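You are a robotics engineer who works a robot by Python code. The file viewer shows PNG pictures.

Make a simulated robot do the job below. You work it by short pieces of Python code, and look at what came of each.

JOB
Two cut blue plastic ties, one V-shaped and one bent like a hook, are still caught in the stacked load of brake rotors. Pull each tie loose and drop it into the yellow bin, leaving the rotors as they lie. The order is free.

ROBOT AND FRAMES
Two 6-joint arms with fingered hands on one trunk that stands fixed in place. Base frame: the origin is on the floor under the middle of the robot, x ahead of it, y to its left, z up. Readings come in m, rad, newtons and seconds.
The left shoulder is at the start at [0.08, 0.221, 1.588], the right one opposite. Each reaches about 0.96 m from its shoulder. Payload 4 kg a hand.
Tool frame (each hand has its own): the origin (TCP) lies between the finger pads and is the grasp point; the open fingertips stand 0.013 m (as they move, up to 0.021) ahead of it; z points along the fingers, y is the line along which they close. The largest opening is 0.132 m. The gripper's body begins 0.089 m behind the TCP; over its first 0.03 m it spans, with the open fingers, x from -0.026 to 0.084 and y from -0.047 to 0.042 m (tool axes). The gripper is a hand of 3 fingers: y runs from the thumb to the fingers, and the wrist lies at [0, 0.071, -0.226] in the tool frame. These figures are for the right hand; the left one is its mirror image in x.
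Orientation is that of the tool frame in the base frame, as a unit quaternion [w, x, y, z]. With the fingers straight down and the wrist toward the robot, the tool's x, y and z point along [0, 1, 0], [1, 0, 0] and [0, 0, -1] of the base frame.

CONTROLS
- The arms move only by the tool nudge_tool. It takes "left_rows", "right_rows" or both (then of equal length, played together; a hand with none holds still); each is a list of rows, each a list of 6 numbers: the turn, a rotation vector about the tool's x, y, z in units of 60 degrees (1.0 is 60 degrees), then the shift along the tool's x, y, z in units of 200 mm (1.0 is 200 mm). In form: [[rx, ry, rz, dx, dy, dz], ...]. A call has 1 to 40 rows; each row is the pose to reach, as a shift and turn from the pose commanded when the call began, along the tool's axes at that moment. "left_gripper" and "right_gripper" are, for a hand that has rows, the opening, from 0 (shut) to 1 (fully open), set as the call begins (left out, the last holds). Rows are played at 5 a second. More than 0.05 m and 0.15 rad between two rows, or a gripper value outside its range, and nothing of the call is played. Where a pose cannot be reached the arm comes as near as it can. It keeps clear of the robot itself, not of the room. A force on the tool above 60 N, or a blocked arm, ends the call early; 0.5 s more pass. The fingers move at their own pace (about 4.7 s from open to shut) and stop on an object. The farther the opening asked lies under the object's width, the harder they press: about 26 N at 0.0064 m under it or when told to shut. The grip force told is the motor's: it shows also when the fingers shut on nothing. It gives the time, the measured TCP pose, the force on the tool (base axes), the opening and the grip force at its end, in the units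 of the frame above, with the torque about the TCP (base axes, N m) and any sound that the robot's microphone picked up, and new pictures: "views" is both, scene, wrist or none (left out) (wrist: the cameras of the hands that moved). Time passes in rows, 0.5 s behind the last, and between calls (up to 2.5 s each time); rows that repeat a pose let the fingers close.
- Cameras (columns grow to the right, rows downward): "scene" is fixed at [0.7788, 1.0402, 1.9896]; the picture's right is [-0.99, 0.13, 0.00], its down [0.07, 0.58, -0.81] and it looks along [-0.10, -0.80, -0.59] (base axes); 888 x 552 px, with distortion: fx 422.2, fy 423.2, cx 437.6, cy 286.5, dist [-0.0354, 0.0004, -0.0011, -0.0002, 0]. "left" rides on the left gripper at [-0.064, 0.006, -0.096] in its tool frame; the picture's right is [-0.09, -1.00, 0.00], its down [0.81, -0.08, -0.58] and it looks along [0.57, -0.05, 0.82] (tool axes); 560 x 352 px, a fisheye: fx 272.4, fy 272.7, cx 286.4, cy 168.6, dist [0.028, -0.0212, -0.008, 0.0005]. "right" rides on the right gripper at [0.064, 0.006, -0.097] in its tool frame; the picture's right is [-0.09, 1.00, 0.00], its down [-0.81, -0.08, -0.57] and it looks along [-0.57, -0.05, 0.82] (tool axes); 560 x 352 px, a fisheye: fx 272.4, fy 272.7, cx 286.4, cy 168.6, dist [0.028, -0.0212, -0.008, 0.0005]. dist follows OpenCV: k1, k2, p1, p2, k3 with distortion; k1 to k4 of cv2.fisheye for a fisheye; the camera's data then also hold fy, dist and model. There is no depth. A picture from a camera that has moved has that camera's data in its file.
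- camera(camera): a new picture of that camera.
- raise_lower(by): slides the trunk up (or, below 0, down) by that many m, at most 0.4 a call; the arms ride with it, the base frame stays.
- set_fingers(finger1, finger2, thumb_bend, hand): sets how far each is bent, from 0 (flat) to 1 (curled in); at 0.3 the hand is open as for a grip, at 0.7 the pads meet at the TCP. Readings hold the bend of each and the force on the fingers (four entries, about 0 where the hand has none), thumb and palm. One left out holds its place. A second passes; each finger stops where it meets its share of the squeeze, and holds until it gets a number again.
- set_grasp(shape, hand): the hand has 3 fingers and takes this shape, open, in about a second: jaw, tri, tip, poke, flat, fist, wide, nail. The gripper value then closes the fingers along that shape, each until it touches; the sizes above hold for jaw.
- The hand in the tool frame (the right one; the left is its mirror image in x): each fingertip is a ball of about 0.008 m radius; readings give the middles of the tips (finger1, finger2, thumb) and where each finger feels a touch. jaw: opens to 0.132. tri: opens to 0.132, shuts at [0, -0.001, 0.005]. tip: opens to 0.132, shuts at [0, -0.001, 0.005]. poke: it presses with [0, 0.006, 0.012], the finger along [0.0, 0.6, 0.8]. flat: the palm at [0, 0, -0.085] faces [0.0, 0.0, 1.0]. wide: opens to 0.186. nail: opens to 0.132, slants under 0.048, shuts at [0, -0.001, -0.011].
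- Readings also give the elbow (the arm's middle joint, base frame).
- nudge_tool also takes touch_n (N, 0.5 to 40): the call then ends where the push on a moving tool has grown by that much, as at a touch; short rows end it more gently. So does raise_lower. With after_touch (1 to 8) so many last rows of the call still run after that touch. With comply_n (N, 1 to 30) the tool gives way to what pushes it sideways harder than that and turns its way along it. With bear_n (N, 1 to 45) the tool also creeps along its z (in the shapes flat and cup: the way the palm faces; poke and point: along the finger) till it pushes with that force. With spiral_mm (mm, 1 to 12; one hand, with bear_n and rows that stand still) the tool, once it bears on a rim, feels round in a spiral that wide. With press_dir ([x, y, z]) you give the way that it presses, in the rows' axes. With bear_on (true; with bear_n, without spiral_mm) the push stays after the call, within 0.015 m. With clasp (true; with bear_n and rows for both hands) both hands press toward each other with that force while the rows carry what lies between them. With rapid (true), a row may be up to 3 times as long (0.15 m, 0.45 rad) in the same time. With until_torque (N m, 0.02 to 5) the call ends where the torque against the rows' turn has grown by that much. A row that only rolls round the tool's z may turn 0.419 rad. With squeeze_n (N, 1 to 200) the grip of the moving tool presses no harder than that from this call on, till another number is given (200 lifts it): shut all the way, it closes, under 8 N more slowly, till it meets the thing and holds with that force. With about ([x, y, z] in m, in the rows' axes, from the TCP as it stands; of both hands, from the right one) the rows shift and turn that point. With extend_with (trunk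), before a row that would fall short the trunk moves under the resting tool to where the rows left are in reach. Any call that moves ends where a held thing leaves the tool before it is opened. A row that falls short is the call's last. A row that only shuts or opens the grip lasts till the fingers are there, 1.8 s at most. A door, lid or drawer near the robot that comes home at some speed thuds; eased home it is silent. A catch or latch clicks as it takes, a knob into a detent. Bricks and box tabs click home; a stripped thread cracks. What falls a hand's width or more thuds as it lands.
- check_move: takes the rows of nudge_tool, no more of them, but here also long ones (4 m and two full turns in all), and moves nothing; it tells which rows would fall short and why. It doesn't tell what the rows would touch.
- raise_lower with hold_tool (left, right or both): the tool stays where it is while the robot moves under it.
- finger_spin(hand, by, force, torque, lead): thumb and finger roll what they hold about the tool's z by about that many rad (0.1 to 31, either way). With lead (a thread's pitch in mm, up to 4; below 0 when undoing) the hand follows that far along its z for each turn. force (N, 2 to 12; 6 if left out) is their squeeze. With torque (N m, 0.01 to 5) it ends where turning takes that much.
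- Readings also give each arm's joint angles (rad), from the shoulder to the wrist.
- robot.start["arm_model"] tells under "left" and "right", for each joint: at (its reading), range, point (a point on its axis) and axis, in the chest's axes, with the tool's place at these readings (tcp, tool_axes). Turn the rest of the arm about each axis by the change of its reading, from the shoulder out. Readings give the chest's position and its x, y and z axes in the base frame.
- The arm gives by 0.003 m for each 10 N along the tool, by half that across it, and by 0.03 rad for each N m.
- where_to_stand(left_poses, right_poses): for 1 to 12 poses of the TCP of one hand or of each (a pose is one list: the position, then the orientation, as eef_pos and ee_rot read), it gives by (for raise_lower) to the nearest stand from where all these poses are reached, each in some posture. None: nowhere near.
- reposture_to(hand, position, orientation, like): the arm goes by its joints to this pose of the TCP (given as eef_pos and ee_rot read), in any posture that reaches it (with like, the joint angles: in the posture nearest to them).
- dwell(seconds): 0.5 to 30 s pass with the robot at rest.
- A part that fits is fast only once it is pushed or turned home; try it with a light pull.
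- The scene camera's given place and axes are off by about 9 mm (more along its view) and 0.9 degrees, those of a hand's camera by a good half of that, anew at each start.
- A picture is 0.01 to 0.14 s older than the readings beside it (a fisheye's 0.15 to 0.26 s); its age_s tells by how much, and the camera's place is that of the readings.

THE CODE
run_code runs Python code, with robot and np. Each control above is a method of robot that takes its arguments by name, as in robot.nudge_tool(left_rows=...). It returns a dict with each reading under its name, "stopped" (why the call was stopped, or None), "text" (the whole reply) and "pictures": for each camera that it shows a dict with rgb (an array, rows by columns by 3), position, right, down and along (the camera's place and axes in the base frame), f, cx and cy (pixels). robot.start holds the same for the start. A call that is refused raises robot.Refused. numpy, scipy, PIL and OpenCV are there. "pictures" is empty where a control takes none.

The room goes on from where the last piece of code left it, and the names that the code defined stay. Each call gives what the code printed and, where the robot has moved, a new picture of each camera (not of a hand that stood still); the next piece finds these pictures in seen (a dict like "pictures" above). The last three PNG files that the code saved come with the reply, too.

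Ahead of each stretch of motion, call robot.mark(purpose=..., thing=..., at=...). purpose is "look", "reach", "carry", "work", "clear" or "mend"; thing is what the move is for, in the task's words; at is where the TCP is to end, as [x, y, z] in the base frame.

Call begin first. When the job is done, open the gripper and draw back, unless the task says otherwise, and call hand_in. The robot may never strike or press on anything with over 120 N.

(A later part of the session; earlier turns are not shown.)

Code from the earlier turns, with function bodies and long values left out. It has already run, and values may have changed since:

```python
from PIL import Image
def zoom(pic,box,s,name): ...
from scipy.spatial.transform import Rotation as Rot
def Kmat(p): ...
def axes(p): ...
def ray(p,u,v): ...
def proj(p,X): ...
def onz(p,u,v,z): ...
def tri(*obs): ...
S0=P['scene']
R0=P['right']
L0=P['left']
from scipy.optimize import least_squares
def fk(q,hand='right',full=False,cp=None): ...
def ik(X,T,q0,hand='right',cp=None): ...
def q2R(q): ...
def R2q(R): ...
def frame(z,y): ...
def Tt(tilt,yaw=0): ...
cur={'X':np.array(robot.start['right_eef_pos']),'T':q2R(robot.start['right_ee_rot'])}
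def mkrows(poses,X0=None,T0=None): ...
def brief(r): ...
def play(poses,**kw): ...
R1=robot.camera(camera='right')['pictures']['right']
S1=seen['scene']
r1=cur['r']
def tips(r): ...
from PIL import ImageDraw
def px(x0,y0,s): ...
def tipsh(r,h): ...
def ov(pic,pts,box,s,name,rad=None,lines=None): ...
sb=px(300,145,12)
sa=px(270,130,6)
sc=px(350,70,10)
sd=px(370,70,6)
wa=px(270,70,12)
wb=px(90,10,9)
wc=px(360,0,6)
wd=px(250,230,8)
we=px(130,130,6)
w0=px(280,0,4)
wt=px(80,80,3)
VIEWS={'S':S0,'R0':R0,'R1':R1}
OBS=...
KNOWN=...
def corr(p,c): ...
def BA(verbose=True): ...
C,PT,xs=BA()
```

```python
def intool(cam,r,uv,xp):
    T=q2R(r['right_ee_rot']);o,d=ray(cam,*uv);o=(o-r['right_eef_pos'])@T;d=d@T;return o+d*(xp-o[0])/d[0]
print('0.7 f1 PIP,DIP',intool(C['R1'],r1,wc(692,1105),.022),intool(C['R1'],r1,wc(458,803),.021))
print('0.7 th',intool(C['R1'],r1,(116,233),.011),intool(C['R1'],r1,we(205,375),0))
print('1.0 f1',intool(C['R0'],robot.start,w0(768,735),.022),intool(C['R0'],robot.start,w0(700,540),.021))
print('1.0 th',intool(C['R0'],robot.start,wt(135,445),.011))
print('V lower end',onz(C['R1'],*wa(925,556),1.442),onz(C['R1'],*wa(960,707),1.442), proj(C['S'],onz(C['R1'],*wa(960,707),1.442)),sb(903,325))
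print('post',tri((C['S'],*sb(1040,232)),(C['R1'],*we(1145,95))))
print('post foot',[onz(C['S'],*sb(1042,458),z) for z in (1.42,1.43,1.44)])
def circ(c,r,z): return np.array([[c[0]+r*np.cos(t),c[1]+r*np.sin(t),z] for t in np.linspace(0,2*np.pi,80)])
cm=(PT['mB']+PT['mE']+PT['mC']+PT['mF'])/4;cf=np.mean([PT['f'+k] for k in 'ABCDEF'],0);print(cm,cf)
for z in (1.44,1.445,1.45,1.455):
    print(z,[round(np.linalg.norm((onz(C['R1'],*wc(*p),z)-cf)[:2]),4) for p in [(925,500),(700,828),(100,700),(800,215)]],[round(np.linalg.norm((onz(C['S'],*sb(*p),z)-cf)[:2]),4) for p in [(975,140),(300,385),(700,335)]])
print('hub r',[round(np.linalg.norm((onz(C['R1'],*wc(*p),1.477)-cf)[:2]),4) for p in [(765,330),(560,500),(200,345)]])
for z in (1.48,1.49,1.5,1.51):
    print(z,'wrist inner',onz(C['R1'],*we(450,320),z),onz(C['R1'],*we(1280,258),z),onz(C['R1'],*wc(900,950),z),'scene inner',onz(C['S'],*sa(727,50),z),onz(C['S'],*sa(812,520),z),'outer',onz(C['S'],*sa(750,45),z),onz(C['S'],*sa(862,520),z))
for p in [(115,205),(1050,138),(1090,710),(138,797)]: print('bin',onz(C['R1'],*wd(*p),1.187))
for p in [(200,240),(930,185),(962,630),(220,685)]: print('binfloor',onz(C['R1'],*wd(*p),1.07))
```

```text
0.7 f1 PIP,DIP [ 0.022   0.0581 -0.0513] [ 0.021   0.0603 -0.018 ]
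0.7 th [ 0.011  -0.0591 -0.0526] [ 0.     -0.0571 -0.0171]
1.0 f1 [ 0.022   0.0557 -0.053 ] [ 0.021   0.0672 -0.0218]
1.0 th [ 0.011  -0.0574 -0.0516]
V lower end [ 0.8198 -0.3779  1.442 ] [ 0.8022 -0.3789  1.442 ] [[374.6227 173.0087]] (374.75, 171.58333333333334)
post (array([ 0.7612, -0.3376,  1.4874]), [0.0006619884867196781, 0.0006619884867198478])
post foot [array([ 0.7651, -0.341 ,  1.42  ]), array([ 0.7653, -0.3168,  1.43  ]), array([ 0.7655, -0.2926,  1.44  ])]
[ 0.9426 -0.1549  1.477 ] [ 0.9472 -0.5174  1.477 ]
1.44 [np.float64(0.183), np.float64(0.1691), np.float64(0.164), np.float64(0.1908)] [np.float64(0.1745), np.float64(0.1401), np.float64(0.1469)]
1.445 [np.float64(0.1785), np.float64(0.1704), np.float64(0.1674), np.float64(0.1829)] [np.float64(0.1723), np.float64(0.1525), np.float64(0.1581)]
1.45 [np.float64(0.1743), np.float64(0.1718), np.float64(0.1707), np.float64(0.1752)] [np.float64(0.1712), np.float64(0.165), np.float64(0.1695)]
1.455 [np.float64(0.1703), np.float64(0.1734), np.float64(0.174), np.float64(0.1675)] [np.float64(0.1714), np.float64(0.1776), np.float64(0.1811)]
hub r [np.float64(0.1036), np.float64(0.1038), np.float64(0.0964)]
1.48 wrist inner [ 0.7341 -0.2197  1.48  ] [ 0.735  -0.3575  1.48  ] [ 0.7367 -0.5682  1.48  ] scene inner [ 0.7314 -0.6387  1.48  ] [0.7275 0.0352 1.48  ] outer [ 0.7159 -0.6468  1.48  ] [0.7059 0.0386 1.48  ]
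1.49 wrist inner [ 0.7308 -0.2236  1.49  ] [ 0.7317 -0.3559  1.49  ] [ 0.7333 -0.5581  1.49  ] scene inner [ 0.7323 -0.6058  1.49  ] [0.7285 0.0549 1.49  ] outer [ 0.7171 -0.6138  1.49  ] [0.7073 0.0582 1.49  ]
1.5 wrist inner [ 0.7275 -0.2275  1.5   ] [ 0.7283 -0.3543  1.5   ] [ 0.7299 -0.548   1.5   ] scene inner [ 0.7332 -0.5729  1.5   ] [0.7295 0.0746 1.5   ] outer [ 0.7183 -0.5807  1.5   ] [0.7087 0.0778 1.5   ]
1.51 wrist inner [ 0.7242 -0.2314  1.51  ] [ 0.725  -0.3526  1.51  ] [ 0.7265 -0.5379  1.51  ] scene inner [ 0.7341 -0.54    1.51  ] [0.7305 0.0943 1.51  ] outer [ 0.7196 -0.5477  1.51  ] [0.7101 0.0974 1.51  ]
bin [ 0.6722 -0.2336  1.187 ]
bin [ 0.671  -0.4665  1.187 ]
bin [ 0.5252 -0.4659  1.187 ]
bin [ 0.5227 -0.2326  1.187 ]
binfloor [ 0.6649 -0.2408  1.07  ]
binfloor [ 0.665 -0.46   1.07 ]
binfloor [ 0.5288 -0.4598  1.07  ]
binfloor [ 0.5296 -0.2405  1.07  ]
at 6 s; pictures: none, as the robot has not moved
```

```python
def finger_chain(gap):
    g=np.clip(gap/0.093,0,1)
    tip=np.array([gap/2+.008,.005]);pip=np.array([.047+.011*g**.6,-.042-.009*g**.6]);dip=np.array([.031+.029*g**.8,-.011-.007*g])
    return [np.array([.025,-.095]),pip,dip,tip]
def hand_spheres(gap):
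    S=[];ch=finger_chain(gap)
    for x,sg in ((.012,1),(-.012,1),(0,-1)):
        for (a,b,ra,rb) in ((ch[0],ch[1],.013,.012),(ch[1],ch[2],.012,.010),(ch[2],ch[3],.010,.008)):
            for t in np.linspace(0,1,4):
                p=a+(b-a)*t;S.append([x,sg*p[0],p[1],ra+(rb-ra)*t])
    F=np.array(S)
    B=[[0,0.012,-.112,.032],[0,-.016,-.112,.032],[.066,.006,-.107,.026],[-.045,0.01,-.135,.025]]
    for t in np.linspace(0,1,5): B.append([0,-.009+.08*t,-.13-.096*t,.035+.02*t])
    return F,np.array(B)
def sdbox(P,lo,hi):
    c=(np.array(lo)+hi)/2;h=(np.array(hi)-lo)/2;q=np.abs(P-c)-h;return np.linalg.norm(np.maximum(q,0),axis=1)+np.minimum(q.max(1),0)
def sdcyl(P,c,r,z):
    q=np.c_[np.linalg.norm(P[:,:2]-c[:2],axis=1)-r,P[:,2]-z];return np.linalg.norm(np.maximum(q,0),axis=1)+np.minimum(q.max(1),0)
def sdf(P):
    d=[sdbox(P,[.705,-.72,1.15],[.733,.42,1.493]),sdbox(P,[.70,-.35,1.2],[.763,-.325,1.488])+np.where(P[:,0]<.705,1,0),sdbox(P,[.71,-.72,1],[1.9,.42,1.424]),sdbox(P,[.685,-.75,1],[1.9,.45,1.22])]
    for c in (cm,cf,2*cm-cf): d+=[sdcyl(P,c,.172,1.452),sdcyl(P,c,.104,1.477)]
    d+=[sdbox(P,[.521,-.467,1.06],[.529,-.232,1.188]),sdbox(P,[.665,-.467,1.06],[.673,-.232,1.188]),sdbox(P,[.521,-.24,1.06],[.673,-.232,1.188]),sdbox(P,[.521,-.467,1.06],[.673,-.459,1.14]),sdbox(P,[.52,-.8,.9],[.68,2,1.075])]
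    return np.min(d,0)
def clear(X,T,gap,q=None):
    F,B=hand_spheres(gap);o=[(sdf(X+F[:,:3]@T.T)-F[:,3]).min(),(sdf(X+B[:,:3]@T.T)-B[:,3]).min()]
    if q is not None:
        pts=fk(q,full=True)[2];A=np.array([pts[3]+(pts[5]-pts[3])*t for t in np.linspace(0,1,8)]);o.append((sdf(A)-.06).min())
    return np.round(o,3)
Vap=(PT['Vap_far']+PT['Vap_near'])/2;Vtop=(PT['Vtop_far']+PT['Vtop_near'])/2
uV=(Vtop-Vap)/np.linalg.norm(Vtop-Vap);wV=np.cross([0,0,1],uV);wV/=np.linalg.norm(wV);nV=np.cross(uV,wV);print(uV,wV,nV)
GV=Vtop-0.02*uV
qc=np.array(r1['right_joint angles'])
def gV(a,m):
    d=-np.cos(np.radians(a))*uV+np.sin(np.radians(a))*wV
    T=frame(d,-nV)@Rot.from_euler('x',-m,degrees=True).as_matrix();return GV-0.005*T[:,2],T,d
for a in (40,50,60,70):
    for m in (0,10,20,30):
        X,T,d=gV(a,m);q,e=ik(X,T,qc)
        print(a,m,'z',T[:,2].round(2),q.round(2),round(e,4),clear(X,T,.04,q),'turn',round(Rot.from_matrix(T@cur['T'].T).magnitude(),2))
Hup=(PT['Hup_py']+PT['Hup_my'])/2;Hk=(PT['Hknee_py']+PT['Hknee_my'])/2
uH=(Hk-Hup)/np.linalg.norm(Hk-Hup);wH=np.cross([0,0,1],uH);wH/=np.linalg.norm(wH);nH=np.cross(uH,wH);print(uH,wH,nH)
GH=Hup+0.016*uH
def gH(a,m,ro=0):
    d=np.cos(np.radians(a))*uH+np.sin(np.radians(a))*wH
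    T=frame(d,nH)@Rot.from_euler('XZ',[m,ro],degrees=True).as_matrix();return GH-0.005*T[:,2],T,d
for a in (-40,30,40,50,60):
    for m in (10,20,30):
      for ro in (0,10):
        X,T,d=gH(a,m,ro);q,e=ik(X,T,[0,1.3,0,.8,-2.7,1.6,-2.5])
        print(a,m,ro,'z',T[:,2].round(2),q.round(2),round(e,4),clear(X,T,.02,q),clear(X,T,.0))
```

```text
[ 0.054  -0.7255  0.6861] [ 0.9972  0.0742 -0.    ] [-0.0509  0.6842  0.7275]
40 0 z [ 0.6   0.6  -0.53] [ 0.49  1.1   0.    0.89 -1.49  1.59 -1.61] 0.0 [0.008 0.014 0.009] turn 0.87
40 10 z [ 0.6   0.48 -0.64] [ 0.47  1.09  0.    1.03 -1.68  1.57 -1.48] 0.0 [0.014 0.03  0.044] turn 0.75
40 20 z [ 0.58  0.33 -0.74] [ 0.43  1.09  0.    1.12 -1.87  1.59 -1.38] 0.0 [0.016 0.043 0.07 ] turn 0.67
40 30 z [ 0.54  0.18 -0.82] [ 0.38  1.11  0.    1.18 -2.06  1.62 -1.31] 0.0 [0.018 0.054 0.089] turn 0.62
50 0 z [ 0.73  0.52 -0.44] [ 0.49  0.95  0.    1.13 -1.49  1.45 -1.62] 0.0 [-0.001  0.005  0.012] turn 0.83
50 10 z [ 0.73  0.4  -0.56] [ 0.46  0.95  0.    1.25 -1.7   1.43 -1.48] 0.0 [0.002 0.02  0.042] turn 0.72
50 20 z [ 0.7   0.26 -0.66] [ 0.42  0.96  0.    1.33 -1.91  1.45 -1.36] 0.0 [0.004 0.033 0.069] turn 0.64
50 30 z [ 0.66  0.11 -0.75] [ 0.37  0.99  0.    1.38 -2.12  1.49 -1.26] 0.0 [0.008 0.044 0.087] turn 0.61
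60 0 z [ 0.84  0.43 -0.34] [ 0.48  0.83  0.    1.3  -1.5   1.3  -1.69] 0.0 [-0.01  -0.007  0.025] turn 0.82
60 10 z [ 0.83  0.3  -0.46] [ 0.45  0.83  0.    1.42 -1.73  1.27 -1.52] 0.0 [-0.01   0.008  0.047] turn 0.73
60 20 z [ 0.8   0.17 -0.57] [ 0.41  0.85  0.    1.49 -1.97  1.29 -1.36] 0.0 [-0.005  0.022  0.068] turn 0.66
60 30 z [ 0.75  0.03 -0.66] [ 0.35  0.88  0.    1.53 -2.2   1.34 -1.24] 0.0 [0.    0.034 0.087] turn 0.64
70 0 z [ 0.92  0.32 -0.23] [ 0.45  0.73  0.    1.43 -1.49  1.15 -1.79] 0.0 [-0.022 -0.019  0.041] turn 0.85
70 10 z [ 0.91  0.19 -0.36] [ 0.42  0.72  0.    1.54 -1.76  1.1  -1.58] 0.0 [-0.019 -0.004  0.055] turn 0.77
70 20 z [ 0.88  0.06 -0.47] [ 0.38  0.74  0.    1.62 -2.03  1.12 -1.39] 0.0 [-0.01   0.009  0.069] turn 0.73
70 30 z [ 0.82 -0.07 -0.57] [ 0.32  0.78  0.    1.65 -2.29  1.17 -1.22] 0.0 [-0.01   0.022  0.082] turn 0.72
[ 0.9962 -0.0311 -0.0811] [ 0.0312  0.9995 -0.    ] [ 0.0811 -0.0025  0.9967]
-40 10 0 z [ 0.72 -0.66 -0.23] [-0.15  1.26  0.    1.01 -2.86  1.86 -2.35] 0.1553 [-0.002  0.033  0.099] [0.001 0.033]
-40 10 10 z [ 0.72 -0.66 -0.23] [-0.15  1.22  0.    1.07 -2.86  1.8  -2.26] 0.1411 [-0.001  0.034  0.094] [0.002 0.034]
-40 20 0 z [ 0.67 -0.63 -0.4 ] [-0.16  1.39  0.    0.77 -2.86  1.88 -2.26] 0.1309 [0.004 0.053 0.117] [0.007 0.053]
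-40 20 10 z [ 0.67 -0.63 -0.4 ] [-0.16  1.35  0.    0.84 -2.86  1.83 -2.16] 0.1176 [0.004 0.054 0.111] [0.008 0.054]
-40 30 0 z [ 0.6  -0.58 -0.55] [-0.17  1.52  0.    0.52 -2.86  1.85 -2.23] 0.1062 [0.01  0.071 0.138] [0.013 0.071]
-40 30 10 z [ 0.6  -0.58 -0.55] [-0.17  1.5   0.    0.55 -2.86  1.79 -2.11] 0.0931 [0.01  0.073 0.134] [0.014 0.073]
30 10 0 z [ 0.85  0.47 -0.24] [-0.11  1.03  0.    1.34 -2.86  1.77 -3.  ] 0.0766 [-0.01   0.021  0.073] [-0.005  0.021]
30 10 10 z [ 0.85  0.47 -0.24] [-0.08  1.04  0.    1.31 -2.78  1.77 -3.  ] 0.0518 [-0.007  0.021  0.069] [-0.002  0.021]
30 20 0 z [ 0.8   0.45 -0.41] [-0.11  1.13  0.    1.21 -2.86  1.9  -3.  ] 0.0782 [-0.003  0.043  0.085] [0.003 0.043]
30 20 10 z [ 0.8   0.45 -0.41] [-0.09  1.15  0.    1.16 -2.8   1.89 -3.  ] 0.0511 [-0.002  0.042  0.082] [0.005 0.042]
30 30 0 z [ 0.72  0.41 -0.56] [-0.11  1.25  0.    1.04 -2.86  2.   -3.  ] 0.0813 [0.003 0.062 0.098] [0.009 0.062]
30 30 10 z [ 0.72  0.41 -0.56] [-0.1   1.27  0.    0.98 -2.83  1.98 -3.  ] 0.0524 [0.005 0.061 0.097] [0.01  0.061]
40 10 0 z [ 0.76  0.61 -0.23] [-0.1   1.03  0.    1.35 -2.79  1.79 -3.  ] 0.1034 [-0.011  0.029  0.075] [-0.008  0.029]
40 10 10 z [ 0.76  0.61 -0.23] [-0.06  1.05  0.    1.3  -2.66  1.8  -3.  ] 0.0793 [-0.008  0.029  0.07 ] [-0.005  0.029]
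40 20 0 z [ 0.71  0.58 -0.4 ] [-0.1   1.13  0.    1.23 -2.8   1.92 -3.  ] 0.1059 [-0.003  0.048  0.086] [0.001 0.048]
40 20 10 z [ 0.71  0.58 -0.4 ] [-0.06  1.15  0.    1.17 -2.69  1.92 -3.  ] 0.0796 [-0.002  0.049  0.083] [0.003 0.049]
40 30 0 z [ 0.64  0.54 -0.55] [-0.11  1.23  0.    1.07 -2.82  2.01 -3.  ] 0.1099 [0.003 0.062 0.098] [0.009 0.062]
40 30 10 z [ 0.64  0.54 -0.55] [-0.08  1.25  0.    1.02 -2.74  2.01 -3.  ] 0.0822 [0.004 0.063 0.096] [0.01  0.063]
50 10 0 z [ 0.64  0.73 -0.22] [-0.07  1.03  0.    1.36 -2.66  1.83 -3.  ] 0.1303 [-0.014  0.025  0.077] [-0.011  0.025]
50 10 10 z [ 0.64  0.73 -0.22] [-0.03  1.06  0.    1.29 -2.55  1.85 -3.  ] 0.1065 [-0.011  0.027  0.071] [-0.008  0.027]
50 20 0 z [ 0.6   0.7  -0.39] [-0.07  1.12  0.    1.25 -2.68  1.95 -3.  ] 0.1337 [-0.003  0.041  0.087] [-0.001  0.041]
50 20 10 z [ 0.6   0.7  -0.39] [-0.04  1.15  0.    1.18 -2.59  1.96 -3.  ] 0.1078 [-0.002  0.042  0.083] [0.001 0.042]
50 30 0 z [ 0.53  0.65 -0.54] [-0.09  1.2   0.    1.12 -2.72  2.01 -3.  ] 0.1389 [0.002 0.057 0.095] [0.009 0.057]
50 30 10 z [ 0.53  0.65 -0.54] [-0.06  1.23  0.    1.05 -2.64  2.01 -3.  ] 0.1117 [0.003 0.058 0.092] [0.009 0.058]
60 10 0 z [ 0.5   0.84 -0.21] [-0.04  1.04  0.    1.36 -2.54  1.87 -3.  ] 0.1567 [-0.015  0.018  0.079] [-0.012  0.018]
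60 10 10 z [ 0.5   0.84 -0.21] [-0.    1.07  0.    1.28 -2.44  1.89 -3.  ] 0.1333 [-0.014  0.019  0.072] [-0.011  0.019]
60 20 0 z [ 0.47  0.8  -0.38] [-0.04  1.11  0.    1.27 -2.56  1.99 -3.  ] 0.161 [-0.004  0.036  0.089] [-0.002  0.036]
60 20 10 z [ 0.47  0.8  -0.38] [-0.02  1.14  0.    1.19 -2.48  1.99 -3.  ] 0.1357 [-0.003  0.036  0.084] [-0.     0.036]
60 30 0 z [ 0.41  0.74 -0.53] [-0.06  1.17  0.    1.16 -2.61  2.01 -3.  ] 0.1678 [0.002 0.054 0.092] [0.008 0.054]
60 30 10 z [ 0.41  0.74 -0.53] [-0.04  1.21  0.    1.08 -2.55  2.01 -3.  ] 0.1413 [0.003 0.054 0.088] [0.009 0.054]
at 6 s; pictures: none, as the robot has not moved
```

```python
from scipy.spatial.transform import Slerp
from scipy.interpolate import CubicSpline
def ease(s): return 0.5*s+0.5*(3*s*s-2*s**3)
def bez(P,s):
    P=[np.array(p,float) for p in P]
    while len(P)>1: P=[a+(b-a)*s for a,b in zip(P,P[1:])]
    return P[0]
def path(ctrl,T,N,r0=0,r1=1,X0=None,T0=None):
    X0=cur['X'] if X0 is None else X0;T0=cur['T'] if T0 is None else T0
    ss=np.linspace(0,1,300);B=np.array([bez([X0]+list(ctrl),s) for s in ss]);L=np.r_[0,np.cumsum(np.linalg.norm(np.diff(B,axis=0),axis=1))]
    sl=Slerp([0,1],Rot.from_matrix([T0,T]));out=[]
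    for i in range(1,N+1):
        s=ease(i/N);X=np.array([np.interp(s*L[-1],L,B[:,k]) for k in range(3)])
        out.append((X,sl(np.clip((s-r0)/(r1-r0),0,1)).as_matrix()))
    return out
def audit(poses,gaps,q=None,obj=None):
    q=np.array(cur['r']['right_joint angles']) if q is None else q
    gaps=np.broadcast_to(gaps,len(poses))
    for (X,T),g in zip(poses,gaps):
        q,e=ik(X,T,q);ex=''
        if obj is not None:
            F,_=hand_spheres(g);W=X+F[:,:3]@T.T;ex=round((np.linalg.norm(W[:,None]-obj[None],axis=2).min(1)-F[:,3]).min(),3)
        print(X.round(3),q.round(2),round(e,4),clear(X,T,g,q),ex)
    return q
def strap(pts,w): return np.array([a+(b-a)*t+w*k for a,b in zip(pts,pts[1:]) for t in np.linspace(0,1,25) for k in (-.008,-.004,0,.004,.008)])
Vobj=strap([Vtop,Vap,np.array([.811,-.379,1.442])],wV)
XV,TV,dV=gV(42,13)
XVp=XV-0.045*dV
poses=path([XVp-0.04*dV,XVp],TV,12)
audit(poses,np.maximum(0.04,0.093-0.0055*np.arange(12)),obj=Vobj)
audit([(XV-s*dV,TV) for s in (.03,.02,.01,0)],.04,obj=Vobj)
def gH2(a,m,ro=0,G=None):
    G=GH if G is None else G
    d=np.cos(np.radians(a))*uH+np.sin(np.radians(a))*wH
    T=frame(d,-nH)@Rot.from_euler('XZ',[-m,ro],degrees=True).as_matrix();return G-0.005*T[:,2],T,d
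for a in (35,50,65):
    for m in (25,30,35,40):
        X,T,d=gH2(a,m);q,e=ik(X,T,[0.2,1.1,0,1,-1.5,1.5,-1.5])
        print(a,m,'z',T[:,2].round(2),q.round(2),round(e,4),clear(X,T,.02,q),clear(X,T,.0))
print(robot.check_move(right_rows=mkrows(poses+[(XV,TV)]))['text'])
```

```text
[ 0.703 -0.316  1.605] [ 0.37  1.01  0.    1.84 -2.07  1.88 -1.4 ] 0.0 [0.09  0.168 0.202] 0.13
[ 0.708 -0.323  1.599] [ 0.39  1.01  0.    1.8  -2.03  1.86 -1.39] 0.0 [0.082 0.161 0.198] 0.122
[ 0.713 -0.332  1.592] [ 0.41  1.01  0.    1.76 -1.99  1.83 -1.38] 0.0 [0.072 0.153 0.193] 0.113
[ 0.72  -0.341  1.584] [ 0.43  1.01  0.    1.7  -1.95  1.8  -1.37] 0.0 [0.062 0.142 0.186] 0.102
[ 0.727 -0.351  1.574] [ 0.46  1.01  0.    1.64 -1.91  1.77 -1.36] 0.0 [0.05  0.131 0.176] 0.091
[ 0.734 -0.361  1.564] [ 0.48  1.01  0.    1.57 -1.87  1.74 -1.36] 0.0 [0.039 0.119 0.165] 0.08
[ 0.742 -0.37   1.554] [ 0.5   1.02  0.    1.49 -1.83  1.72 -1.36] 0.0 [0.028 0.106 0.153] 0.07
[ 0.751 -0.378  1.544] [ 0.51  1.03  0.    1.42 -1.79  1.69 -1.37] 0.0 [0.019 0.093 0.138] 0.062
[ 0.76  -0.384  1.534] [ 0.52  1.04  0.    1.34 -1.76  1.67 -1.37] 0.0 [0.011 0.08  0.123] 0.054
[ 0.768 -0.386  1.525] [ 0.52  1.05  0.    1.27 -1.74  1.64 -1.38] 0.0 [0.007 0.069 0.108] 0.042
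[ 0.775 -0.385  1.518] [ 0.52  1.06  0.    1.21 -1.72  1.62 -1.38] 0.0 [0.004 0.06  0.095] 0.031
[ 0.781 -0.382  1.513] [ 0.51  1.06  0.    1.18 -1.7   1.6  -1.38] 0.0 [0.002 0.055 0.086] 0.026
[ 0.79  -0.373  1.505] [ 0.49  1.06  0.    1.16 -1.72  1.59 -1.4 ] 0.0 [0.003 0.047 0.074] 0.02
[ 0.796 -0.367  1.5  ] [ 0.48  1.06  0.    1.14 -1.72  1.57 -1.42] 0.0 [0.008 0.042 0.067] 0.019
[ 0.803 -0.361  1.495] [ 0.47  1.06  0.    1.13 -1.73  1.56 -1.43] 0.0 [0.009 0.037 0.06 ] 0.019
[ 0.809 -0.355  1.49 ] [ 0.46  1.06  0.    1.11 -1.74  1.55 -1.45] 0.0 [0.012 0.032 0.053] 0.015
35 25 z [ 0.72  0.5  -0.48] [ 0.    0.89  0.    1.34 -2.16  0.69 -0.69] 0.0 [-0.001  0.016  0.011] [0.005 0.016]
35 30 z [ 0.68  0.48 -0.56] [-0.    0.94  0.    1.31 -2.26  0.77 -0.6 ] 0.0 [0.002 0.035 0.022] [0.009 0.035]
35 35 z [ 0.64  0.45 -0.63] [-0.01  0.99  0.    1.28 -2.34  0.85 -0.54] 0.0 [0.006 0.055 0.034] [0.011 0.055]
35 40 z [ 0.59  0.42 -0.69] [-0.01  1.04  0.    1.23 -2.41  0.93 -0.49] 0.0 [0.009 0.074 0.048] [0.014 0.074]
50 25 z [ 0.57  0.68 -0.47] [ 0.07  1.01  0.    1.09 -1.73  0.89 -1.  ] 0.0 [-0.001  0.011 -0.01 ] [0.004 0.011]
50 30 z [ 0.53  0.65 -0.54] [ 0.07  1.05  0.    1.07 -1.84  0.94 -0.92] 0.0 [0.002 0.031 0.007] [0.008 0.031]
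50 35 z [ 0.5   0.61 -0.61] [ 0.06  1.1   0.    1.03 -1.94  0.99 -0.85] 0.0 [0.005 0.051 0.024] [0.011 0.051]
50 40 z [ 0.46  0.57 -0.68] [ 0.05  1.15  0.    0.98 -2.02  1.05 -0.81] 0.0 [0.008 0.071 0.036] [0.014 0.071]
65 25 z [ 0.37  0.81 -0.45] [ 0.12  1.24  0.    0.6  -1.44  1.16 -1.3 ] 0.0 [-0.002  0.017 -0.009] [0.003 0.017]
65 30 z [ 0.35  0.77 -0.53] [ 0.11  1.28  0.    0.57 -1.53  1.18 -1.25] 0.0 [0.001 0.038 0.008] [0.007 0.038]
65 35 z [ 0.32  0.73 -0.6 ] [ 0.1   1.34  0.    0.51 -1.62  1.2  -1.22] 0.0 [0.004 0.059 0.027] [0.01  0.059]
65 40 z [ 0.29  0.69 -0.67] [ 0.09  1.42  0.    0.4  -1.7   1.22 -1.22] 0.0 [0.008 0.073 0.049] [0.013 0.073]
every row is in reach
right fingertips at the last pose, as now bent (base frame): [[0.816, -0.402, 1.46], [0.797, -0.392, 1.449], [0.815, -0.31, 1.522]]
at 6 s; pictures: scene
```

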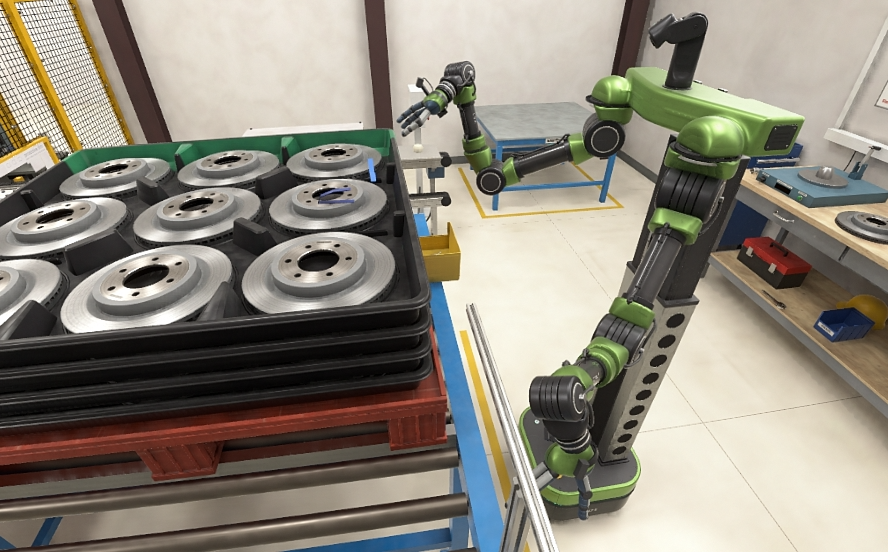

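```python
XV,TV,dV=gV(40,13)
aV=gV(12,0)[2]
XVp=XV-0.045*aV
poses=path([XVp-0.03*aV+[0,0,0.02],XVp],TV,12)
audit(poses,np.maximum(0.04,0.093-0.0055*np.arange(12)),obj=Vobj)
audit([(XV-s*aV,TV) for s in (.03,.02,.01,0)],.04,obj=Vobj)
```

```text
[ 0.706 -0.316  1.607] [ 0.37  1.01  0.    1.83 -2.07  1.88 -1.4 ] 0.0 [0.092 0.169 0.201] 0.13
[ 0.713 -0.323  1.603] [ 0.39  1.02  0.    1.77 -2.04  1.86 -1.39] 0.0 [0.086 0.162 0.195] 0.12
[ 0.722 -0.333  1.598] [ 0.41  1.03  0.    1.71 -2.    1.83 -1.39] 0.0 [0.078 0.155 0.189] 0.109
[ 0.733 -0.343  1.592] [ 0.43  1.05  0.    1.63 -1.96  1.8  -1.39] 0.0 [0.07  0.146 0.181] 0.098
[ 0.744 -0.353  1.585] [ 0.45  1.07  0.    1.54 -1.92  1.77 -1.39] 0.0 [0.062 0.137 0.171] 0.086
[ 0.755 -0.364  1.578] [ 0.46  1.09  0.    1.45 -1.88  1.74 -1.39] 0.0 [0.055 0.127 0.159] 0.074
[ 0.767 -0.374  1.569] [ 0.48  1.11  0.    1.35 -1.84  1.71 -1.4 ] 0.0 [0.05  0.116 0.147] 0.064
[ 0.778 -0.382  1.56 ] [ 0.49  1.13  0.    1.24 -1.81  1.69 -1.42] 0.0 [0.044 0.106 0.134] 0.054
[ 0.788 -0.389  1.549] [ 0.5   1.15  0.    1.14 -1.77  1.66 -1.44] 0.0 [0.04  0.095 0.119] 0.047
[ 0.796 -0.392  1.539] [ 0.51  1.17  0.    1.06 -1.75  1.64 -1.45] 0.0 [0.035 0.084 0.104] 0.039
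[ 0.8   -0.391  1.528] [ 0.51  1.17  0.    1.01 -1.72  1.63 -1.46] 0.0 [0.028 0.073 0.091] 0.032
[ 0.802 -0.388  1.52 ] [ 0.51  1.17  0.    0.99 -1.71  1.62 -1.45] 0.0 [0.023 0.064 0.082] 0.025
[ 0.804 -0.377  1.51 ] [ 0.49  1.14  0.    1.01 -1.72  1.6  -1.45] 0.0 [0.02  0.054 0.072] 0.02
[ 0.806 -0.37   1.504] [ 0.48  1.12  0.    1.03 -1.72  1.59 -1.45] 0.0 [0.019 0.047 0.066] 0.019
[ 0.808 -0.363  1.497] [ 0.47  1.1   0.    1.04 -1.73  1.58 -1.45] 0.0 [0.016 0.041 0.06 ] 0.019
[ 0.809 -0.355  1.49 ] [ 0.46  1.09  0.    1.06 -1.73  1.58 -1.45] 0.0 [0.014 0.034 0.054] 0.015
at 6 s; pictures: none, as the robot has not moved
```

```python
robot.mark(purpose='reach',thing='V-shaped tie',at=list(XV))
r2=play(poses,right_gripper=0.28);brief(r2)
c=robot.camera(camera='right');R2=c['pictures']['right'];print(c['text'])
zoom(R2,(140,60,460,300),4,'a.png')
```

```text
t 8.6
stopped None
right_eef_pos [0.8002, -0.3905, 1.5219]
right_ee_rot [-0.284, 0.905, -0.136, 0.287]
right_ft_force [0.3, -0.1, -0.6]
right_wrist_torque [0.02, -0.01, -0.01]
right_finger_gap 0.0373
right_grip_force 0.1
right_shape jaw
right_bend [0.59, 0.59, 0.59]
right_finger forces [0.0, 0.1, 0.1, 0.1, 0.0, 0.1]
right_fingertips [[0.0121, 0.0268, 0.0048], [-0.0122, 0.0274, 0.0053], [-0.0006, -0.0289, 0.0037]]
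right_joint angles [0.513, 1.15, 0.0, 1.035, -1.696, 1.625, -1.426]
right_elbow [0.392, -0.3962, 1.4683]
chest position [0.0049, 0.0001, 1.5881]
taken
at 9 s; pictures: scene, right, a.png
```

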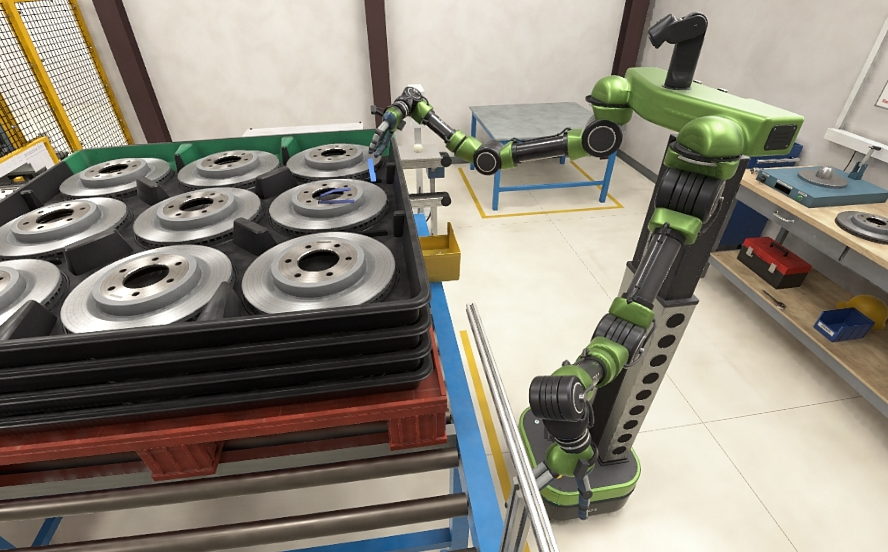

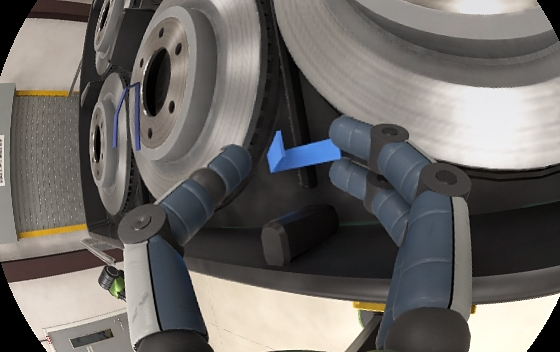

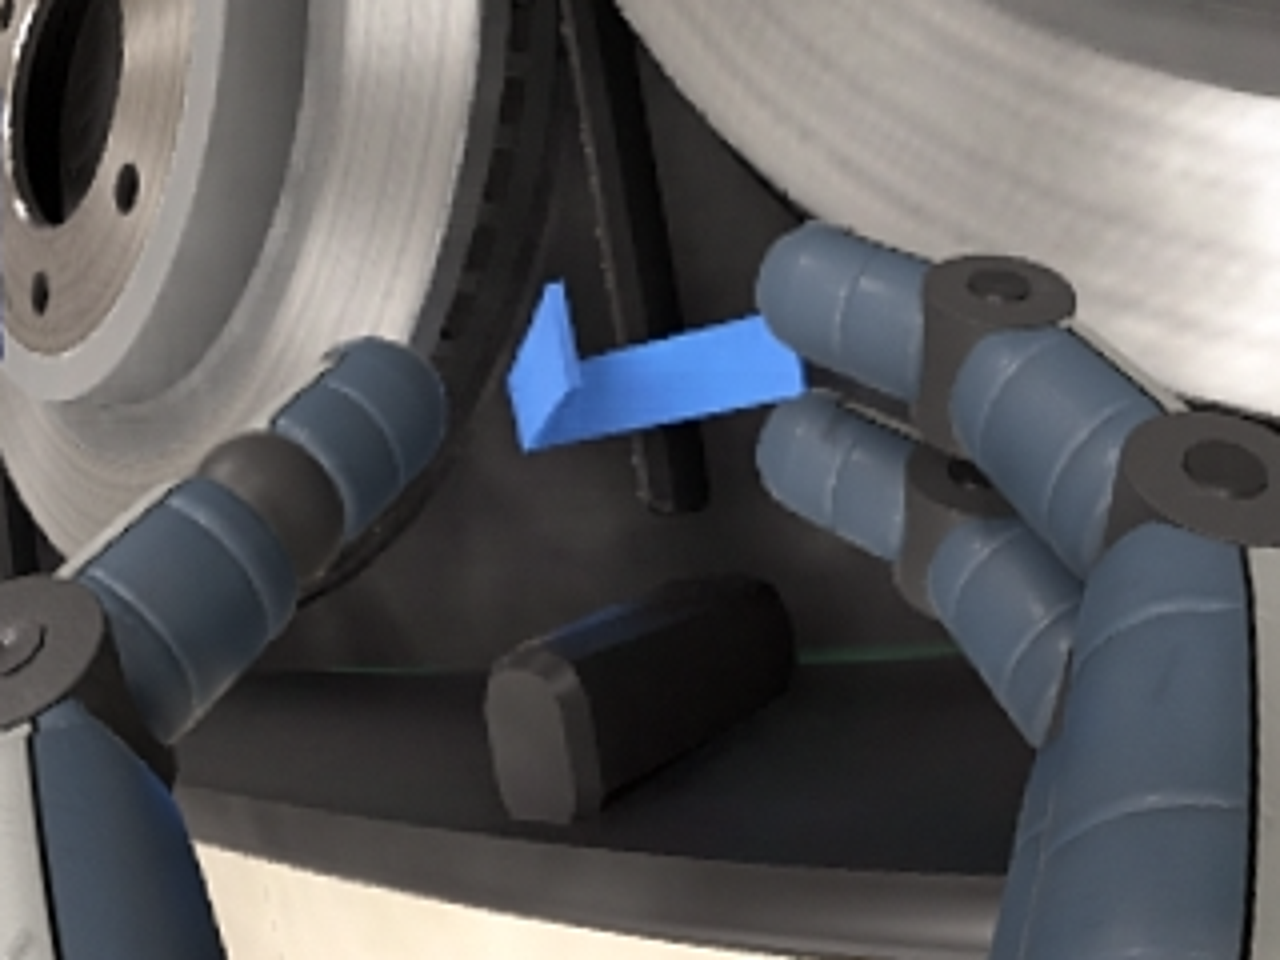

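```python
C2=corr(R2,xs[6:12])
ov(C2,[PT[k] for k in PT if k[0] in 'mH'],(100,20,190,160),8,'a.png')
ov(C2,[PT[k] for k in PT if k[0] in 'V']+list(tips(r2)),(210,100,380,200),7,'b.png')
print((R2['position']-r2['right_eef_pos'])@q2R(r2['right_ee_rot']), cur['X'], R2['position']-seen['right']['position'])
```

```text
[ 0.064   0.0059 -0.0959] [ 0.8021 -0.3881  1.5204] [0. 0. 0.]
at 9 s; pictures: a.png, b.png
```

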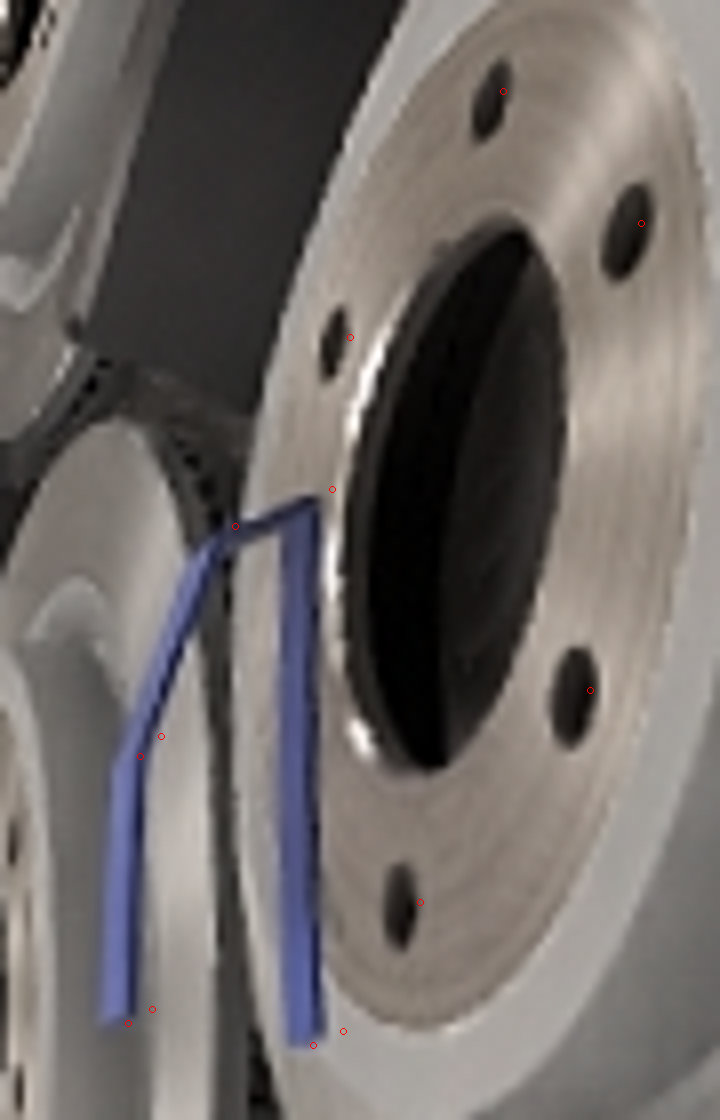

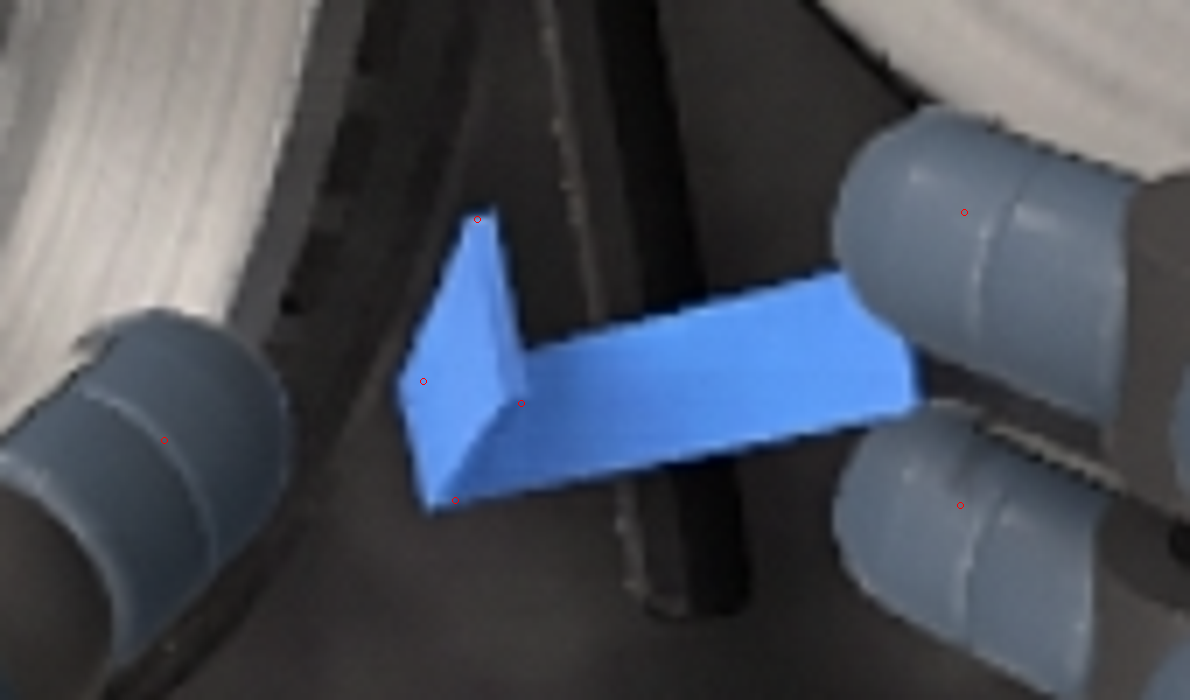

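```python
xa=px(100,20,8);xb=px(210,100,7)
VIEWS['R2']=R2
for k,uv in {'mF':xa(492,101),'mA':xa(627,232),'mB':xa(575,697),'mC':xa(402,906),'mE':xa(334,344),'Hup_py':xa(102,1024),'Hup_my':xa(128,1018),'Hlo_py':xa(288,1047),'Hlo_my':xa(320,1040),
 'Hknee_py':xa(112,765),'Hknee_my':xa(140,752),'Hc1_my':xa(222,528),'Hc2_my':xa(316,495),
 'Vtop_far':xb(466,215),'Vtop_near':xb(504,400),'Vap_far':xb(397,382),'Vap_near':xb(427,513)}.items(): OBS[k].append(('R2',uv))
KNOWN=KNOWN[:3]+[('R1',tips(r1)[0],wt(982,152),6),('R1',tips(r1)[1],wt(962,282),6),('R1',tips(r1)[2],wt(288,280),6),
 ('R2',tips(r2)[0],xb(1000,245),6),('R2',tips(r2)[1],xb(975,530),6),('R2',tips(r2)[2],xb(135,470),6)]
C,PT,xs=BA()
```

```text
[ 0.0009 -0.0041  0.0028 -0.0106  0.0041  0.011 ] [-0.0028 -0.0005 -0.0111  0.0004  0.002  -0.0057] 24.304737908039954
mA [ 0.9572 -0.2211  1.4775] [0.0, 0.5, 0.4]
mB [ 0.8929 -0.2003  1.4776] [0.2, 0.5, 0.3]
mC [ 0.8789 -0.1341  1.4777] [0.3, 0.3, 0.1]
mE [ 0.9937 -0.1094  1.4774] [0.2, 0.5, 0.2]
mF [ 1.0078 -0.1757  1.4773] [0.1, 0.4, 0.6]
fA [ 0.9395 -0.5843  1.4775] [0.1, 0.1]
fB [ 0.8856 -0.5419  1.4773] [0.1, 0.1]
fC [ 0.8948 -0.4744  1.4775] [0.1, 0.0]
fD [ 0.958  -0.4487  1.4773] [0.1, 0.1]
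fE [ 1.0112 -0.4905  1.4775] [0.0, 0.0]
fF [ 1.0023 -0.5579  1.4775] [0.1, 0.1]
Vtop_far [ 0.8233 -0.3664  1.4999] [0.4, 0.3, 0.1]
Vtop_near [ 0.8072 -0.3682  1.5006] [0.5, 0.1, 0.1]
Vap_far [ 0.8182 -0.3048  1.4442] [0.1, 0.6, 0.4]
Vap_near [ 0.8016 -0.3066  1.4443] [0.3, 0.3, 0.2]
Hup_py [ 0.871  -0.0805  1.5154] [0.6, 0.2, 0.7]
Hup_my [ 0.8693 -0.0969  1.5155] [0.6, 0.6, 0.3]
Hlo_py [ 0.8662 -0.0793  1.4791] [0.8, 0.3, 0.5]
Hlo_my [ 0.8646 -0.0963  1.4793] [0.3, 0.3, 0.3]
Hknee_my [ 0.9162 -0.0977  1.5116] [1.1, 0.4, 0.3]
Hknee_py [ 0.9182 -0.083   1.5118] [0.2, 0.4, 0.7]
Hc1_my [ 0.9566 -0.1024  1.4975] [0.3, 0.4, 0.4]
Hc2_my [ 0.9648 -0.1037  1.4787] [0.0, 0.1, 0.1]
bin1 [ 0.5247 -0.2323  1.188 ] [0.1, 0.2]
bin2 [ 0.5282 -0.4646  1.1894] [0.1, 0.2]
rail [ 0.598  -0.8024  1.0628] [0.2, 0.4]
ball [ 0.4716 -2.4082  0.8459] [0.1, 0.4]
knob [ 0.2464 -2.37    0.3807] [0.2, 0.7]
S [ 0.4761 -0.1617]
S [0.5794 0.0232]
S [ 0.8651 -0.2704]
R1 [-5.1271 -0.8389]
R1 [-3.83   -3.3525]
R1 [ 4.6298 -3.3456]
R2 [-5.5993 -1.2717]
R2 [-2.8684 -0.0346]
R2 [ 2.6917 -0.8429]
at 9 s; pictures: none, as the robot has not moved
```

```python
def sync():
    r=cur['r'];cur['X'],cur['T']=np.array(r['right_eef_pos']),q2R(r['right_ee_rot'])
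sync()
Vap=(PT['Vap_far']+PT['Vap_near'])/2;Vtop=(PT['Vtop_far']+PT['Vtop_near'])/2
uV=(Vtop-Vap)/np.linalg.norm(Vtop-Vap);wV=np.cross([0,0,1],uV);wV/=np.linalg.norm(wV);nV=np.cross(uV,wV)
GV=Vtop-0.021*uV-0.001*nV
XV,TV,dV=gV(43,11)
print(XV,clear(XV,TV,.03))
r3=play(path([XV],TV,5),right_gripper=0.18);brief(r3)
zoom(robot.camera(camera='right')['pictures']['right'],(180,70,420,250),4,'a.png')
if r3['stopped'] is None and max(r3['right_finger forces'])<1:
    r3=play([(XV,TV)]*2,right_gripper=0.0);print(r3['text'])
R3=robot.camera(camera='right')['pictures']['right']
zoom(R3,(180,70,420,250),4,'b.png')
```

```text
[ 0.8108 -0.3547  1.4885] [0.011 0.026]
t 10.0
stopped None
right_eef_pos [0.8121, -0.3532, 1.489]
right_ee_rot [-0.307, 0.89, -0.142, 0.306]
right_ft_force [-0.4, 0.2, 0.3]
right_wrist_torque [-0.01, -0.04, 0.0]
right_finger_gap 0.0227
right_grip_force 0.1
right_shape jaw
right_bend [0.63, 0.63, 0.63]
right_finger forces [0.0, 0.0, 0.0, 0.1, 0.0, 0.1]
right_fingertips [[0.0113, 0.0205, 0.005], [-0.0121, 0.02, 0.0048], [0.001, -0.0215, 0.0037]]
right_joint angles [0.466, 1.038, 0.0, 1.117, -1.679, 1.536, -1.461]
right_elbow [0.3849, -0.3705, 1.4285]
chest position [0.0049, 0.0004, 1.5881]
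t: 11.6
left_eef_pos: [0.5332, 0.6868, 1.1967]
left_ee_rot: [-0.003, 0.686, 0.685, 0.247]
left_ft_force: [0.2, -0.4, 0.9]
left_mean force: [-0.01, -0.03, -0.04]
left_wrist_torque: [0.0, -0.01, -0.05]
left_finger_gap: 0.1321
left_grip_force: 0.1
left_shape: jaw
left_bend: [0.3, 0.3, 0.3]
left_finger forces: [0.0, 0.0, 0.0, 0.0, 0.1, 0.0]
left_fingertips: [[-0.0118, 0.0745, 0.0048], [0.0122, 0.0743, 0.0054], [-0.0003, -0.0751, 0.004]]
left_joint angles: [0.717, 0.649, 0.0, 1.358, -0.531, -2.014, -0.824]
left_elbow: [0.2727, 0.3925, 1.313]
right_eef_pos: [0.812, -0.3534, 1.4886]
right_ee_rot: [-0.306, 0.891, -0.141, 0.305]
right_ft_force: [-0.1, -0.1, 0.6]
right_mean force: [0.0, 0.17, 0.07]
right_wrist_torque: [0.01, 0.02, 0.01]
right_finger_gap: 0.0002
right_grip_force: 25.8
right_shape: jaw
right_bend: [0.73, 0.72, 0.75]
right_finger forces: [0.1, 13.6, 0.0, 0.1, 21.5, 0.1]
right_fingertips: [[0.012, 0.0008, 0.0033], [-0.012, 0.0044, 0.004], [0.0002, -0.0025, 0.0003]]
right_touch: [-, [-0.0065, 0.0017, 0.0032], [-0.0016, 0.0015, 0.0027]]
right_joint angles: [0.466, 1.038, 0.0, 1.117, -1.679, 1.538, -1.461]
right_elbow: [0.3836, -0.3753, 1.4308]
right joints allow a turn about the tool's z of: [1.745, -0.873]
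trunk travel left (down, up): [-0.84, 0.0]
chest position: [0.0048, 0.0003, 1.5881]
chest axes: [[1.0, 0.0, -0.0034], [0.0, 1.0, -0.0003], [0.0034, 0.0003, 1.0]]
at 12 s; pictures: scene, right, a.png, b.png
```

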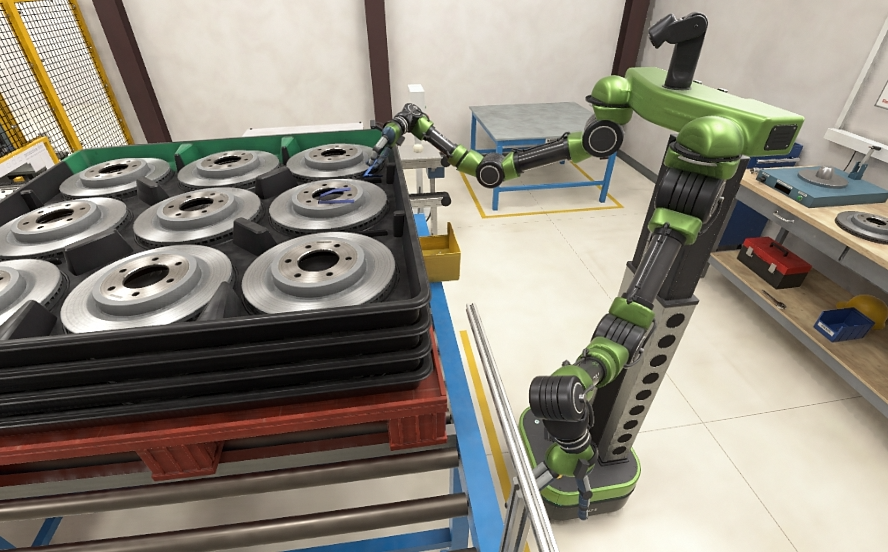

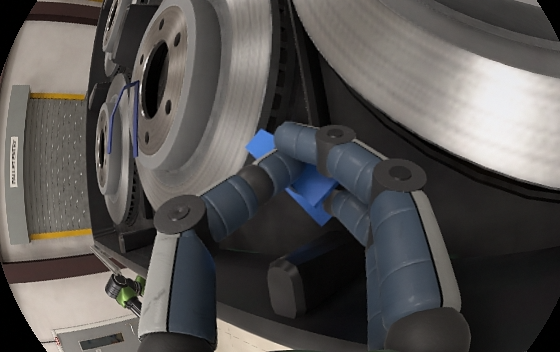

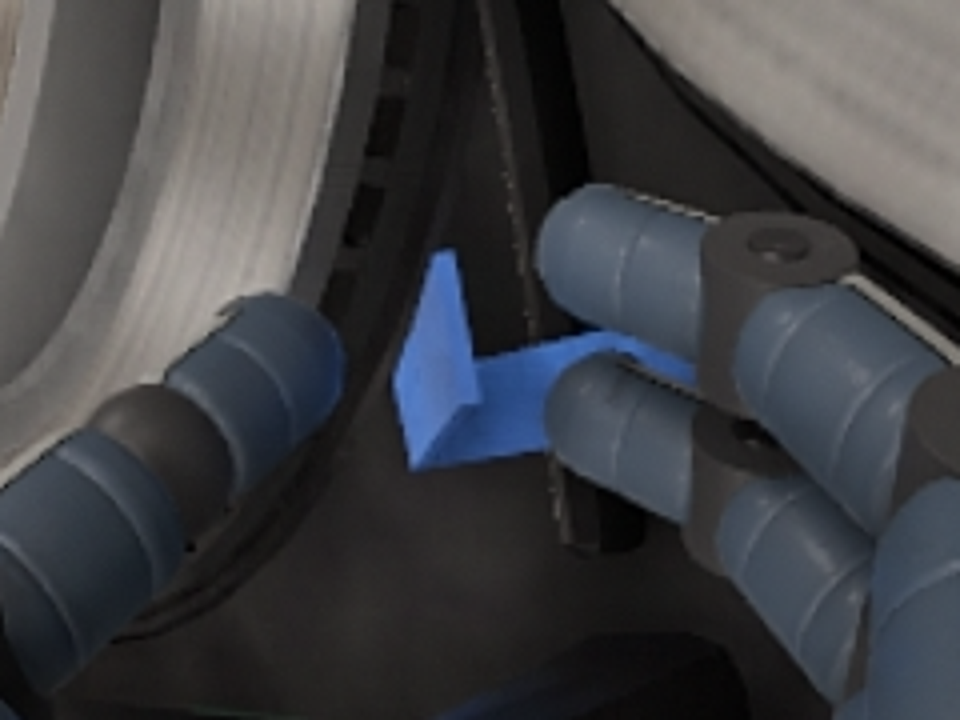

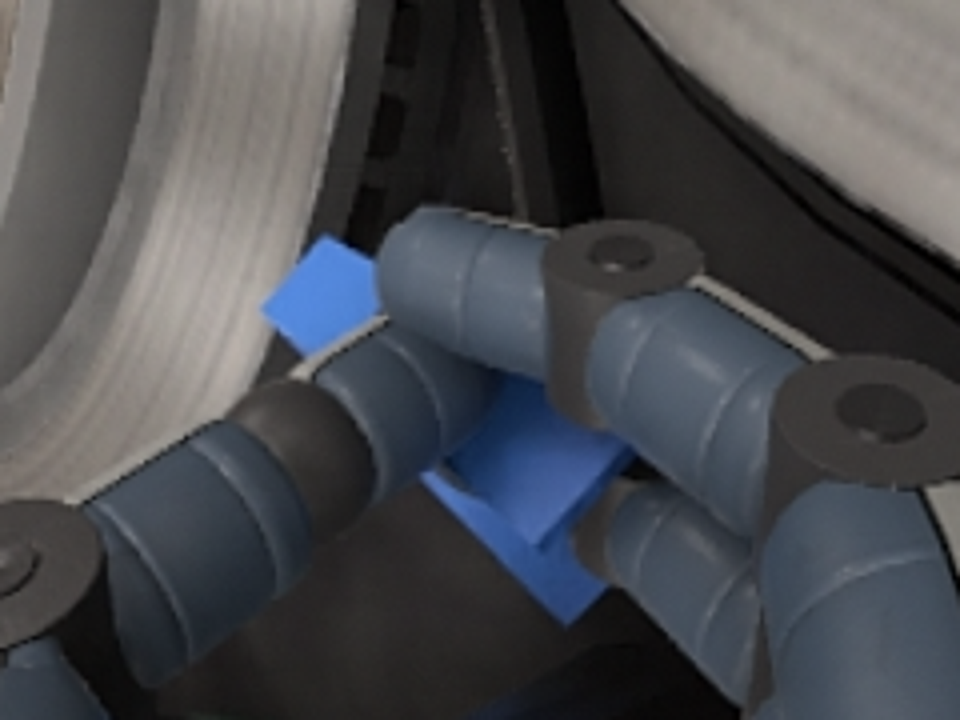

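```python
XL=XV+np.array([-0.012,0,0.09])
robot.mark(purpose='work',thing='V-shaped tie',at=list(XL))
r4=play(path([XV+[0,0,0.06],XL],TV,8));brief(r4);print(r4['right_touch'])
R4=robot.camera(camera='right')['pictures']['right']
zoom(R4,(180,70,420,250),4,'a.png')
S4=robot.camera(camera='scene')['pictures']['scene']
zoom(S4,(320,70,450,200),8,'b.png')
```

```text
t 13.8
stopped None
right_eef_pos [0.8003, -0.3526, 1.5773]
right_ee_rot [-0.306, 0.89, -0.141, 0.306]
right_ft_force [1.7, 0.1, 0.8]
right_wrist_torque [0.0, -0.05, 0.01]
right_finger_gap 0.0002
right_grip_force 25.6
right_shape jaw
right_bend [0.73, 0.72, 0.75]
right_finger forces [0.0, 13.7, 0.0, 0.0, 21.6, 0.0]
right_fingertips [[0.012, 0.0008, 0.0033], [-0.0126, 0.0048, 0.0042], [0.0002, -0.0025, 0.0003]]
right_joint angles [0.473, 1.164, 0.0, 1.148, -1.679, 1.56, -1.306]
right_elbow [0.3993, -0.3852, 1.4727]
chest position [0.0047, 0.0003, 1.5881]
[None, [-0.007, 0.0021, 0.0027], [-0.0006, 0.0009, 0.0029]]
at 14 s; pictures: scene, right, a.png, b.png
```

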